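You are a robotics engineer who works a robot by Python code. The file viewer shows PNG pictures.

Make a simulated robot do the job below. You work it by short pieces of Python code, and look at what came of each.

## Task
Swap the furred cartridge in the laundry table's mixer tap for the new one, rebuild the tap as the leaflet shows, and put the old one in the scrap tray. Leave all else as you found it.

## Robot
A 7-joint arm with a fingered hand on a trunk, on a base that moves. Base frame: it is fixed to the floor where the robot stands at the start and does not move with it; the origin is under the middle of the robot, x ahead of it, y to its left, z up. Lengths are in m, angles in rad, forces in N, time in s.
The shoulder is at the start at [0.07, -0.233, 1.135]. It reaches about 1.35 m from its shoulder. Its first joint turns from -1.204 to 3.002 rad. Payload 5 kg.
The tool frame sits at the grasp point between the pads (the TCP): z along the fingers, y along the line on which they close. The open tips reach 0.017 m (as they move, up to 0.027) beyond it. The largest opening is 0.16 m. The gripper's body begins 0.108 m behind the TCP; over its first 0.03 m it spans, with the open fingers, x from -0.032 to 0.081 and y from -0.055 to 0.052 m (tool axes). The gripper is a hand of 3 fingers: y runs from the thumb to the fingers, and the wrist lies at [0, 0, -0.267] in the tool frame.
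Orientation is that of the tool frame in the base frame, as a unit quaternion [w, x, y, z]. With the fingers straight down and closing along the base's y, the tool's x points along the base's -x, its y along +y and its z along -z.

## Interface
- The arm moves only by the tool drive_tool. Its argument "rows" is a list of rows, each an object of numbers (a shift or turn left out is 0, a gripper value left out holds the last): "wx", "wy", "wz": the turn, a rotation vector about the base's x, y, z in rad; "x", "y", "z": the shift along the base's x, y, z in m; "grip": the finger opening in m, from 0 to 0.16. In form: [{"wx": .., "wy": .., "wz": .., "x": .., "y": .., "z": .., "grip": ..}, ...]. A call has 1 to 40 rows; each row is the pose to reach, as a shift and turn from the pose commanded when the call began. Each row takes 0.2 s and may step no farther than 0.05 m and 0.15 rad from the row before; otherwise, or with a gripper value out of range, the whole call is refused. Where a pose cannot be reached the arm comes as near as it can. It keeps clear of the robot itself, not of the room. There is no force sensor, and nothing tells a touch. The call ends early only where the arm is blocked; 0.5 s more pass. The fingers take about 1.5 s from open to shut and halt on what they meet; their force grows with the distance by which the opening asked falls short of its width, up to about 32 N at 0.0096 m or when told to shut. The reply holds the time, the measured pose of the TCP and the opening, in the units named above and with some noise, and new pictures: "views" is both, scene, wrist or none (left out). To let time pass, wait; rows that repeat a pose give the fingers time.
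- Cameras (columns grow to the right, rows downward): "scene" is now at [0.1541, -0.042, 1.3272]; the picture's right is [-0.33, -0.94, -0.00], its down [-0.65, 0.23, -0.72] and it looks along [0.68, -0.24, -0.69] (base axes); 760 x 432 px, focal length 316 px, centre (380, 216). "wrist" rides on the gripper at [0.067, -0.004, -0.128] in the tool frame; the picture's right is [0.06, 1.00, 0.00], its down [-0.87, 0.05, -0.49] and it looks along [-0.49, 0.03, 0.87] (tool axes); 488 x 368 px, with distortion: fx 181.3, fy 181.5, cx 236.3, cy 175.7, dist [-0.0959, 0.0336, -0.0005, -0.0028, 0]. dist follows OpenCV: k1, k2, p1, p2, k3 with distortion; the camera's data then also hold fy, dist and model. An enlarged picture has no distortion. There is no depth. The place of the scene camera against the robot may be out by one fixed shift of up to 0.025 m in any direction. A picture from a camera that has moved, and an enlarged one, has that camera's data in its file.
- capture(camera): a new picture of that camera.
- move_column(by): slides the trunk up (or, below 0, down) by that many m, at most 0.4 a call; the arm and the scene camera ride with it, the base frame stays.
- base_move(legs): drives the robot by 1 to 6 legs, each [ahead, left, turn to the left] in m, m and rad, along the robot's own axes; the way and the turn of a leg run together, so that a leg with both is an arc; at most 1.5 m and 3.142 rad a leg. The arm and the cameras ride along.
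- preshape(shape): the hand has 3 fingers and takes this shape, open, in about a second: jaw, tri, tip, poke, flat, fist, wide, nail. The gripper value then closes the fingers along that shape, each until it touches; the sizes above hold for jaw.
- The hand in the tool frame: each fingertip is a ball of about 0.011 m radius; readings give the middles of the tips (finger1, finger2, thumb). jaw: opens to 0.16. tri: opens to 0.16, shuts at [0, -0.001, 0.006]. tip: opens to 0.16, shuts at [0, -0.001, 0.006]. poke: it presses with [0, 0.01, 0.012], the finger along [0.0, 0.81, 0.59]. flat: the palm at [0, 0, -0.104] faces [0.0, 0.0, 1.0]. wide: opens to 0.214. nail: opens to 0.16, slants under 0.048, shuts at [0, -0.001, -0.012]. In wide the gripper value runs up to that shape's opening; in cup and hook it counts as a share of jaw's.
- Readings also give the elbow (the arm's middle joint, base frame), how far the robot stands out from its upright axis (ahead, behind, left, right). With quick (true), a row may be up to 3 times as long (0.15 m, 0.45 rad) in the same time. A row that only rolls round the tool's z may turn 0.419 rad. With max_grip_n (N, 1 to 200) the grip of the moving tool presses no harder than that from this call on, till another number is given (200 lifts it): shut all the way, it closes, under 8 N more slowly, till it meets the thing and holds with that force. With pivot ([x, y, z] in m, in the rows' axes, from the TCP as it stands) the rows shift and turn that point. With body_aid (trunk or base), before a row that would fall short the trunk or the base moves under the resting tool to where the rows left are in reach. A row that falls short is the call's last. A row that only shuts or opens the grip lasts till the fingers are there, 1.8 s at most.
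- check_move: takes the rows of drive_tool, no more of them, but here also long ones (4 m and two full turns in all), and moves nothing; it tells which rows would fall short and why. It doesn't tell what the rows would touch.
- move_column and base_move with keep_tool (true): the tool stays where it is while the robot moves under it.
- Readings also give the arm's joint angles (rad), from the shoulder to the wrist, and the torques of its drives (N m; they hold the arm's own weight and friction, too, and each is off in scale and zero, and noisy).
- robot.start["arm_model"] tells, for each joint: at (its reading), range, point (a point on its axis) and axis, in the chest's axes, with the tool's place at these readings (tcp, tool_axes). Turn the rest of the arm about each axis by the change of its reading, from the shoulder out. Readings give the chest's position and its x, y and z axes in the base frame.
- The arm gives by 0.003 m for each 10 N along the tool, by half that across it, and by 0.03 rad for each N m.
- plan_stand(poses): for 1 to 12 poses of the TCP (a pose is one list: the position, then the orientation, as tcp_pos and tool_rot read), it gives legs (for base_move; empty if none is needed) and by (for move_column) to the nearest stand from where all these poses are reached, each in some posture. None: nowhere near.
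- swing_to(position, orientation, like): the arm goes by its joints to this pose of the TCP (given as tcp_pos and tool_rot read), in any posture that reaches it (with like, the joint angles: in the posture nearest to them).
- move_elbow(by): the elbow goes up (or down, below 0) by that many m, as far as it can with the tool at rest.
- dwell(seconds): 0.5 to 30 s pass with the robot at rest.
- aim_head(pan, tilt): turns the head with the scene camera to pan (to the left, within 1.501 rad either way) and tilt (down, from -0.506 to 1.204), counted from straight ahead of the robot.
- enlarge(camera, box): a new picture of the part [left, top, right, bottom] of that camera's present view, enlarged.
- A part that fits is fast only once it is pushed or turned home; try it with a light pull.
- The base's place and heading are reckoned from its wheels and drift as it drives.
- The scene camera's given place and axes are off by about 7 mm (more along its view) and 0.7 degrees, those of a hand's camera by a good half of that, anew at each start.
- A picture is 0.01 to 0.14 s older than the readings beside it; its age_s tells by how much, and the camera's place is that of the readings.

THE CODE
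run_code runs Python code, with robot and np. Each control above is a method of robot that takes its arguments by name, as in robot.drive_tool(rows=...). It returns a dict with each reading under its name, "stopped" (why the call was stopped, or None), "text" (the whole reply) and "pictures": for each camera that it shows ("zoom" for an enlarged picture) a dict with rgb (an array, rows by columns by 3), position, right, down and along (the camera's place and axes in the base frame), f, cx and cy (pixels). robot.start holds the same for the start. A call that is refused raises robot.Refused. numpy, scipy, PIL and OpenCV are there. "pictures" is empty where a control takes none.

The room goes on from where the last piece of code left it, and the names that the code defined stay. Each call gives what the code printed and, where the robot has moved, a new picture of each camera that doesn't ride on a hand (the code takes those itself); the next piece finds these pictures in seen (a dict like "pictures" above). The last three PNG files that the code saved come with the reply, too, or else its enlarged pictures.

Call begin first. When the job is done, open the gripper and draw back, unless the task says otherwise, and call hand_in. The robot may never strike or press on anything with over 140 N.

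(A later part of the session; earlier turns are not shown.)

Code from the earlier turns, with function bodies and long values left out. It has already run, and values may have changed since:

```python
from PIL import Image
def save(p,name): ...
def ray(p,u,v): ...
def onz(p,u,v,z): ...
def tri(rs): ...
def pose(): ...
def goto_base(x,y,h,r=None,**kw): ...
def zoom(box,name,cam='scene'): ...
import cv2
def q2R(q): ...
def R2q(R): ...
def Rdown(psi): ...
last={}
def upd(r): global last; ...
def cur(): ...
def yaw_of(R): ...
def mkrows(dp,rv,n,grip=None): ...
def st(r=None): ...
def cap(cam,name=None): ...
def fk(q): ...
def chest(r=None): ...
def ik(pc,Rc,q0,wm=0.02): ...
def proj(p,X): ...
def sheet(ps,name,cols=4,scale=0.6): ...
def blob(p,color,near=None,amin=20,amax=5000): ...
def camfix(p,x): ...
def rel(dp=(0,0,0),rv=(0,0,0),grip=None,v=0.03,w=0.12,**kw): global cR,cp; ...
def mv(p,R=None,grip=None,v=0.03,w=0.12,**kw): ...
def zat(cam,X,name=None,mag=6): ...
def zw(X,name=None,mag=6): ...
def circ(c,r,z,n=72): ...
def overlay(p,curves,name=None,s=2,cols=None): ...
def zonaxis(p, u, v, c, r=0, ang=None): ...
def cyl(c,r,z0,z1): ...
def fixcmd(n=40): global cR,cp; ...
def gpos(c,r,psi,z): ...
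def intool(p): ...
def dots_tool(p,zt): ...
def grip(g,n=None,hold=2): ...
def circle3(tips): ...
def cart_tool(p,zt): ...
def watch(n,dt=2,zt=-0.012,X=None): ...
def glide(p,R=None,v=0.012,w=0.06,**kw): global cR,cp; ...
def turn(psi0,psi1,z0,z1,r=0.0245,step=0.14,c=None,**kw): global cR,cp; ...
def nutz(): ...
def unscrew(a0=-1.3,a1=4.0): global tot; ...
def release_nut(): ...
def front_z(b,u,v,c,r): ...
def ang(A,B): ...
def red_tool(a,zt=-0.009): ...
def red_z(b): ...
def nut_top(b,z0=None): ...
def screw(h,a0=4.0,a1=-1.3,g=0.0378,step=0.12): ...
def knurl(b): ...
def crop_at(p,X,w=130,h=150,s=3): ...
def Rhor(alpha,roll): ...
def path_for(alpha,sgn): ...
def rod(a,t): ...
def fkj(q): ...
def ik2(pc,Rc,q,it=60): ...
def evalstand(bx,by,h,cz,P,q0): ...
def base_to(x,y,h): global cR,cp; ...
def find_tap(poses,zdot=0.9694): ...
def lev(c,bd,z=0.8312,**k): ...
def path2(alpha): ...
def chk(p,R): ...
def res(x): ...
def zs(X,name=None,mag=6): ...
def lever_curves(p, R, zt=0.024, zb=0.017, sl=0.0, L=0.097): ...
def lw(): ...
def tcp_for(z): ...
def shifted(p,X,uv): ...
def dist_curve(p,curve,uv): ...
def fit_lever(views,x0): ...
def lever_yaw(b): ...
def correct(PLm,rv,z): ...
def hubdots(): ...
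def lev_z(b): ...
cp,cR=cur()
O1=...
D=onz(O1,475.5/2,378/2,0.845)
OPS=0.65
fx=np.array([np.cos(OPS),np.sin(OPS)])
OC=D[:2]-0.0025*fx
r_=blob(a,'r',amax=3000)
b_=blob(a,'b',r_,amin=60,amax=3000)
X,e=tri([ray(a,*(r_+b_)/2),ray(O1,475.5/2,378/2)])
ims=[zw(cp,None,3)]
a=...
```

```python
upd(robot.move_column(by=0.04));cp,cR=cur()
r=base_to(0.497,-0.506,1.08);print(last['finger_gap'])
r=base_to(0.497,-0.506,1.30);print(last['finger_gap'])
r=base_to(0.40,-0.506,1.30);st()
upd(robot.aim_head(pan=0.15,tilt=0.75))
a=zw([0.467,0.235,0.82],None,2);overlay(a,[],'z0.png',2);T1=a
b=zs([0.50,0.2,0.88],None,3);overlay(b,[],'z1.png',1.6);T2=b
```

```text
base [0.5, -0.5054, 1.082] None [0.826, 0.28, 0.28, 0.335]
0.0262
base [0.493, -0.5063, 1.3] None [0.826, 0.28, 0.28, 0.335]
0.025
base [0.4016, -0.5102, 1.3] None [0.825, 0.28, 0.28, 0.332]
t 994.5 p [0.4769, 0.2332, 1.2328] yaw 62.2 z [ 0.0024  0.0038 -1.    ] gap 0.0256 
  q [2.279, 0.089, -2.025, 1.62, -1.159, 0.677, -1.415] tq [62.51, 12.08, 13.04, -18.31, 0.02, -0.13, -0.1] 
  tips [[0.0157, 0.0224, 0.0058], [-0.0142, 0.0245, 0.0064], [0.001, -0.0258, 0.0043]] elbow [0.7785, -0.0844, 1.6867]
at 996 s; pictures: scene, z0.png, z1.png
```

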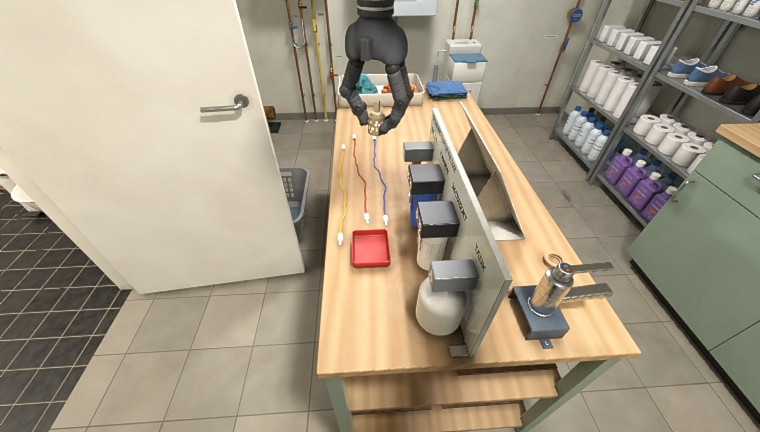

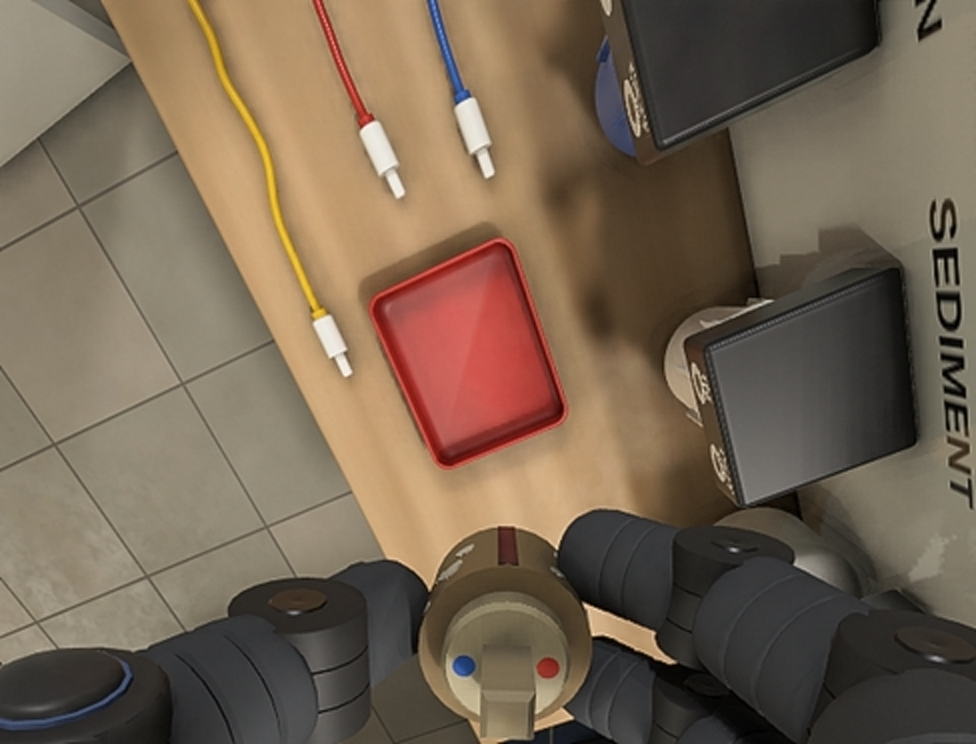

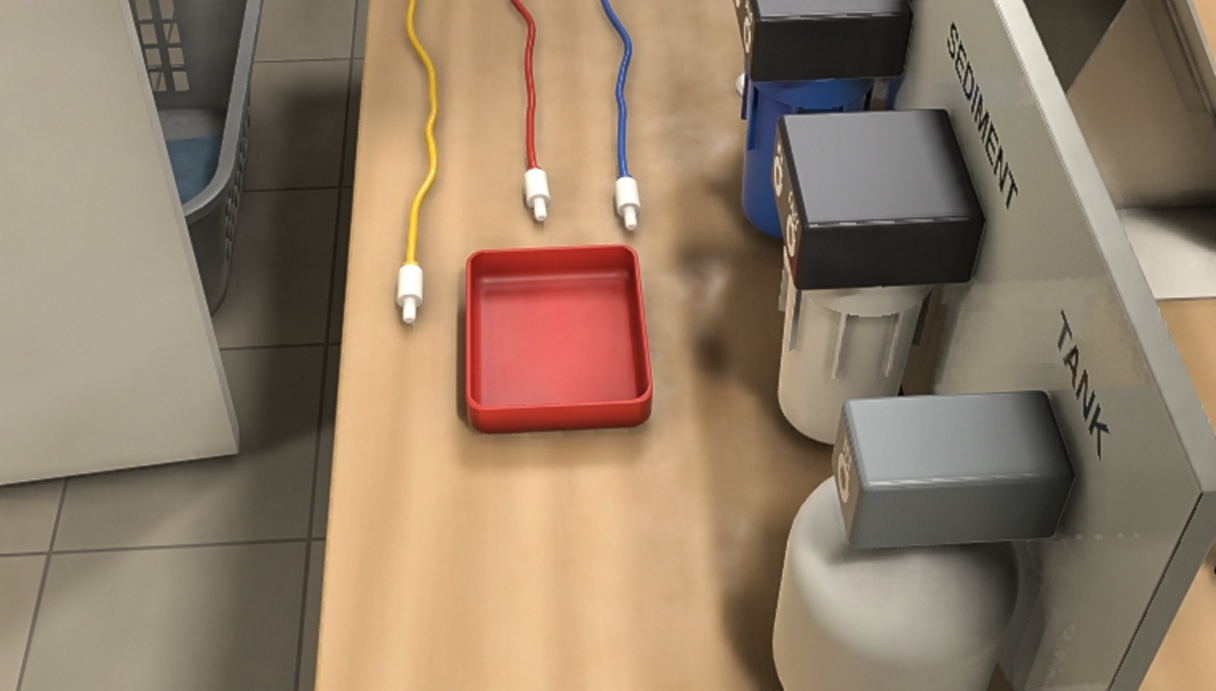

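```python
cw=[(371,300),(510,237),(569,416),(441,470)];cs_=[(466,252),(637,245),(652,401),(467,408)]
for u,v in zip(cw,cs_): print(tri([ray(T1,u[0]/2,u[1]/2),ray(T2,v[0]/1.6,v[1]/1.6)]))
print([onz(T1,u/2,v/2,0.828) for u,v in cw]);TC=np.mean([onz(T1,u/2,v/2,0.828) for u,v in cw],0);print(TC)
print('sediment head',tri([ray(T1,703/2,340/2),ray(T2,783/1.6,116/1.6)]),tri([ray(T1,741/2,505/2),ray(T2,805/1.6,225/1.6)]))
print('carbon head',onz(T1,660/2,150/2,0.98))
```

```text
(array([0.4192, 0.3197, 0.8246]), [0.001834968216981655, 0.0018349682169817847])
(array([0.5264, 0.3127, 0.8273]), [0.00519289071654804, 0.00519289071654781])
(array([0.5199, 0.189 , 0.8222]), [0.00521400315892097, 0.005214003158920826])
(array([0.4122, 0.1938, 0.824 ]), [0.004041282318257527, 0.004041282318257484])
[array([0.418 , 0.3198, 0.828 ]), array([0.5212, 0.3134, 0.828 ]), array([0.5146, 0.1908, 0.828 ]), array([0.4089, 0.1951, 0.828 ])]
[0.4657 0.2548 0.828 ]
sediment head (array([0.5889, 0.2291, 1.0036]), [0.005531908585675905, 0.005531908585675858]) (array([0.5834, 0.1441, 1.0069]), [0.0049280622177396895, 0.004928062217739656])
carbon head [0.5927 0.3094 0.98  ]
at 996 s; pictures: none, as the robot has not moved
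```

```python
TXY=np.array([0.462,0.255]);TPS=np.radians(22)
glide([0.50,0.20,1.12],Rdown(0.0),v=0.012,w=0.06);print(last['finger_gap'])
glide([0.495,0.22,1.05],v=0.01);upd(robot.dwell(seconds=0.5))
a=zw([0.52,0.252,0.812],None,6);overlay(a,[],'z0.png',2)
def rect(p,A,B,z0,z1,W=700,Hh=160):
    g=np.zeros((Hh,W,2),np.float32)
    for i,z in enumerate(np.linspace(z1,z0,Hh)):
        Pp=np.c_[np.linspace(A,B,W),np.full(W,z)]-p['position']
        g[i,:,0]=p['cx']+p['f']*(Pp@p['right'])/(Pp@p['along'])-0.5;g[i,:,1]=p['cy']+p['f']*(Pp@p['down'])/(Pp@p['along'])-0.5
    return cv2.remap(np.asarray(p['rgb']).astype(np.uint8),g[...,0],g[...,1],cv2.INTER_CUBIC)
Image.fromarray(rect(a,[0.5155,0.19],[0.522,0.315],0.79,0.835,700,250)).save('z1.png')
st()
```

```text
0.0256
t 1004.4 p [0.4964, 0.2197, 1.0503] yaw 0.2 z [-0.002 -0.    -1.   ] gap 0.0271 
  q [1.984, 0.157, -1.967, 1.716, -1.187, 0.356, -0.298] tq [68.99, 6.25, 17.66, -10.98, -0.17, -0.02, -0.29] 
  tips [[0.0157, 0.0224, 0.0058], [-0.0142, 0.0245, 0.0064], [-0.0005, -0.0255, 0.0038]] elbow [0.8327, -0.0176, 1.5437]
at 1004 s; pictures: scene, z0.png, z1.png
```

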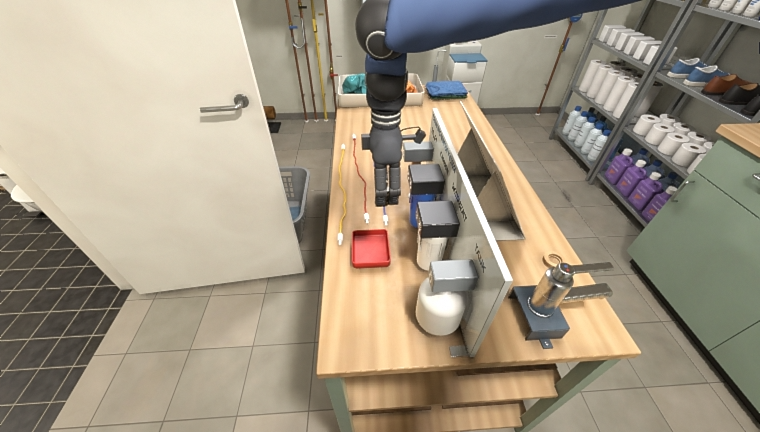

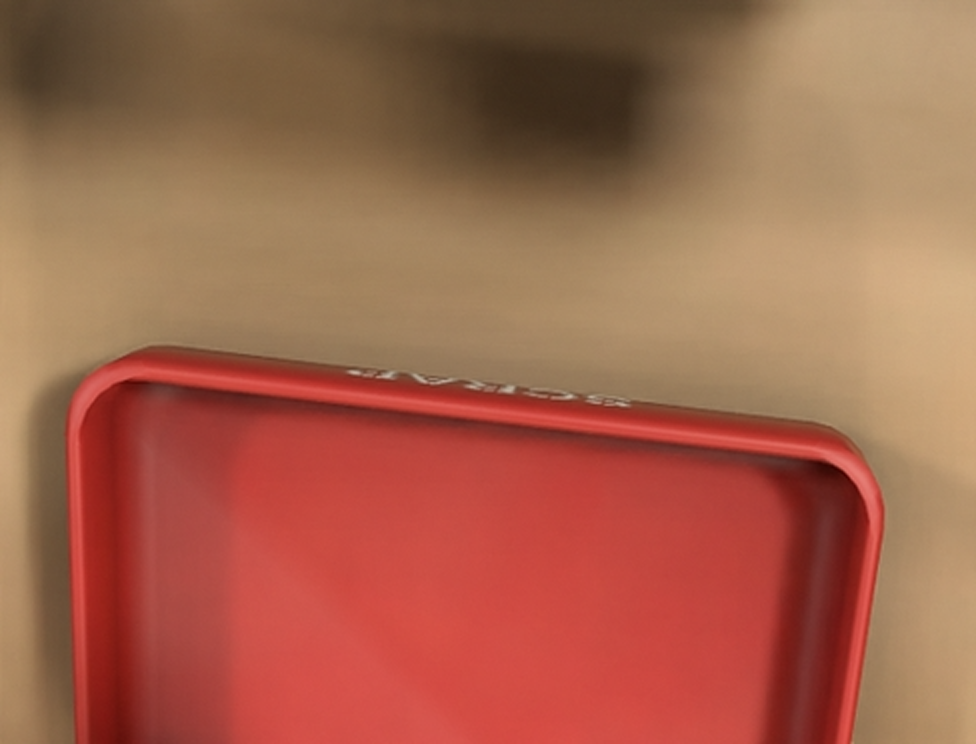

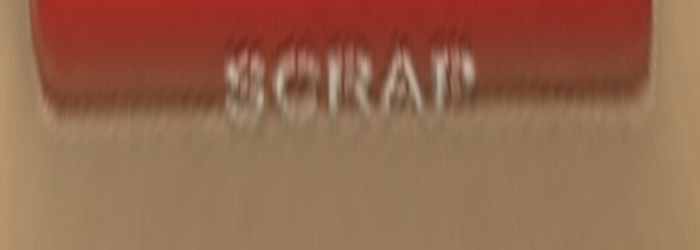

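```python
glide(np.r_[TXY,1.03],Rdown(TPS),v=0.01);glide(np.r_[TXY,0.87],v=0.01)
a=zw(cp-[0,0,0.04],None,1.8);overlay(a,[],'z0.png',1.6)
glide(np.r_[TXY,0.838],v=0.005)
a=zw(cp,None,3);r0=red_tool(a,-0.015);print(r0)
for z_ in (0.8355,0.8335,0.832,0.8305):
    glide(np.r_[TXY,z_],v=0.0015);a=zw(cp,None,3);rt=red_tool(a,-0.015);dz=(last['tcp_pos'][2]-cp[2])*1000;print(z_,rt,round(dz,1),last['joint torques'][:4])
    if np.abs(rt-r0).max()>0.25: break
grip(0.031,200,2);grip(0.036,200,2);upd(robot.dwell(seconds=1.0));grip(0.046,200,2);upd(robot.dwell(seconds=1.0))
a=zw(cp,None,2);overlay(a,[],'z1.png',1.6)
```

```text
[ 11.7546 -37.4031]
0.8355 [ 11.7582 -37.4288] -1.6 [74.05, 3.74, 15.85, -7.99]
0.8335 [ 11.7768 -37.4299] -0.4 [74.21, 4.51, 16.44, -7.0]
0.832 [ 11.7512 -37.4118] 1.0 [72.55, 4.69, 16.6, -7.66]
0.8305 [ 11.6971 -37.3249] 1.3 [68.07, 2.42, 14.29, -6.17]
at 1022 s; pictures: scene, z0.png, z1.png
```

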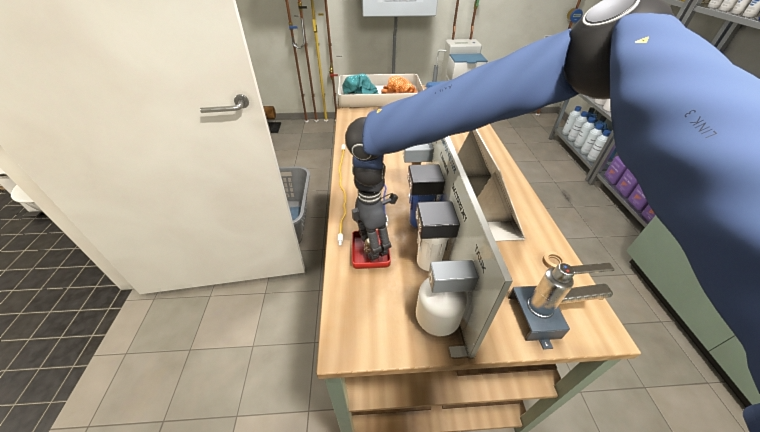

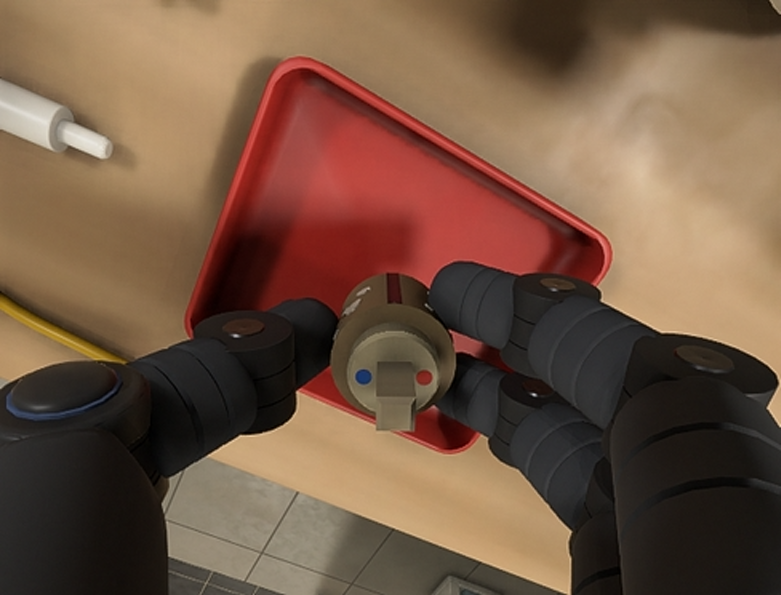

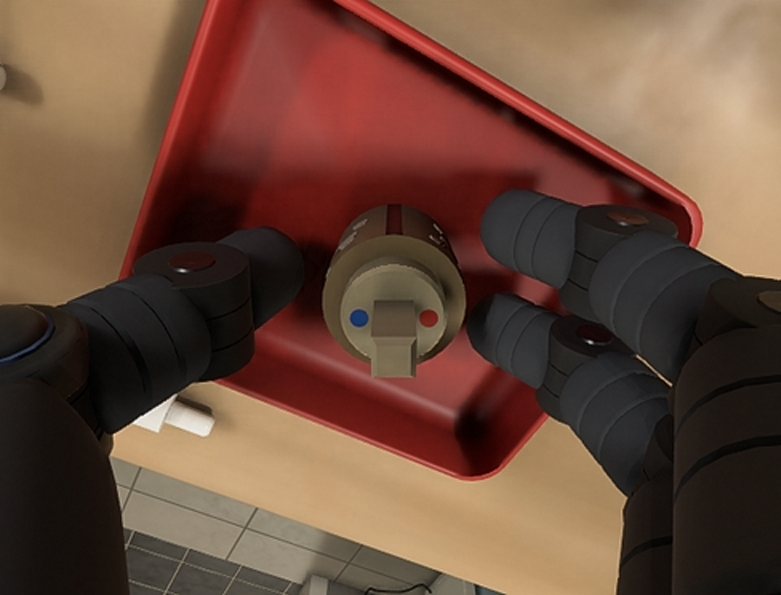

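```python
glide(cp+[0,0,0.07],v=0.008)
glide([0.46,0.22,1.22],v=0.02)
rel(grip=0.16)
if chk([0.42,0.08,1.30],Rdown(1.0)): glide([0.42,0.08,1.30],Rdown(1.0),v=0.02,w=0.08)
upd(robot.dwell(seconds=3));st()
b=zs([0.465,0.255,0.83],None,4);overlay(b,[],'z0.png',1.3)
b=zs([0.90,0.0,0.92],None,3.2);overlay(b,[],'z1.png',1.7)
```

```text
every row is in reach
t 1037.6 p [0.4225, 0.081, 1.2998] yaw 57.2 z [-0.0029  0.0053 -1.    ] gap 0.1603 
  q [2.414, 0.155, -1.843, 1.909, -1.14, 0.731, -1.038] tq [51.59, 9.06, 13.18, -17.97, -0.14, 0.08, 0.15] 
  tips [[0.0142, 0.0912, 0.0054], [-0.015, 0.0911, 0.0059], [0.0, -0.0922, 0.0052]] elbow [0.7947, -0.1509, 1.7428]
at 1038 s; pictures: scene, z0.png, z1.png
```

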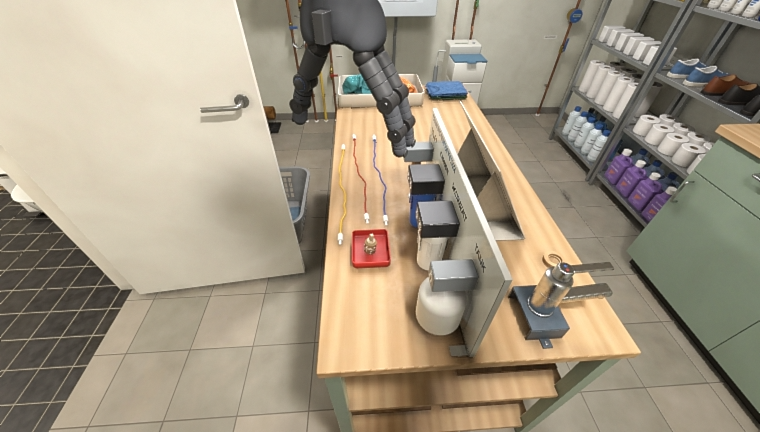

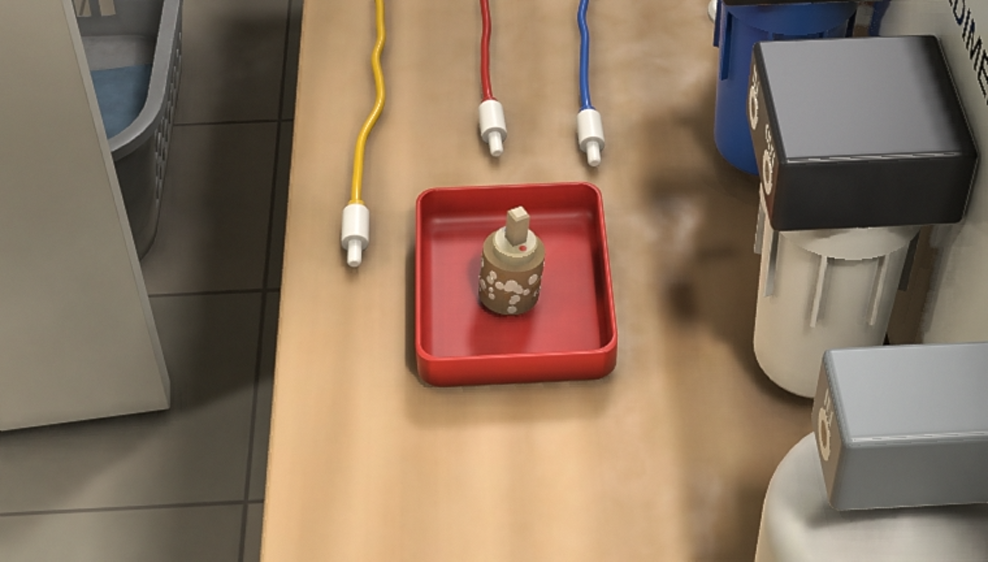

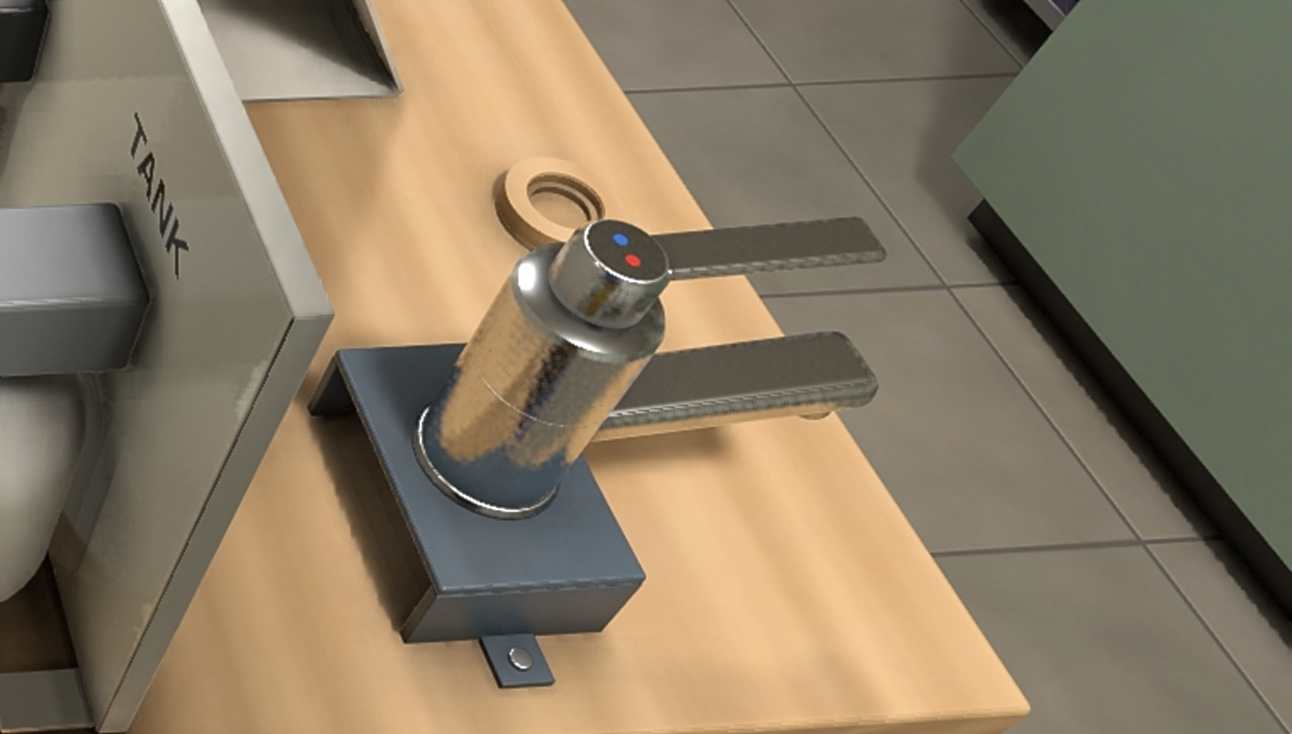

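```python
from PIL import Image
r = robot.capture(camera="scene")
Image.fromarray(np.asarray(r["pictures"]["scene"]["rgb"]).astype("uint8")).save("final_scene.png")
r2 = robot.capture(camera="wrist")
Image.fromarray(np.asarray(r2["pictures"]["wrist"]["rgb"]).astype("uint8")).save("final_wrist.png")
print(r["text"][:1200])
```

```text
taken
at 1038 s; pictures: final_scene.png, final_wrist.png
```

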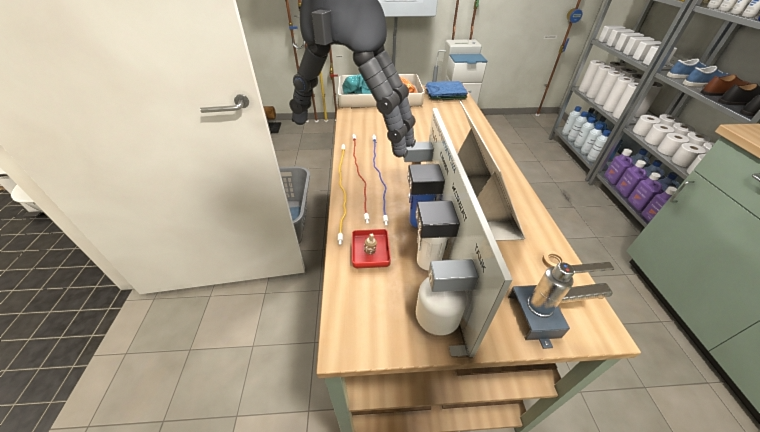

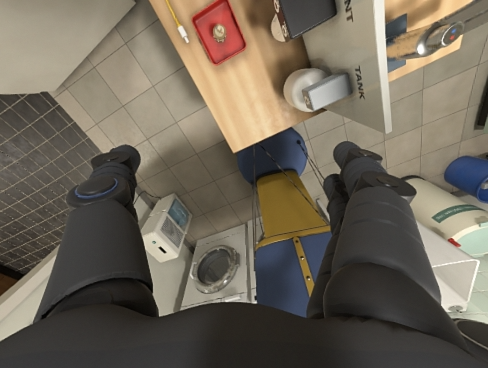

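Request:
hand_in()

```text
Handed in.
```

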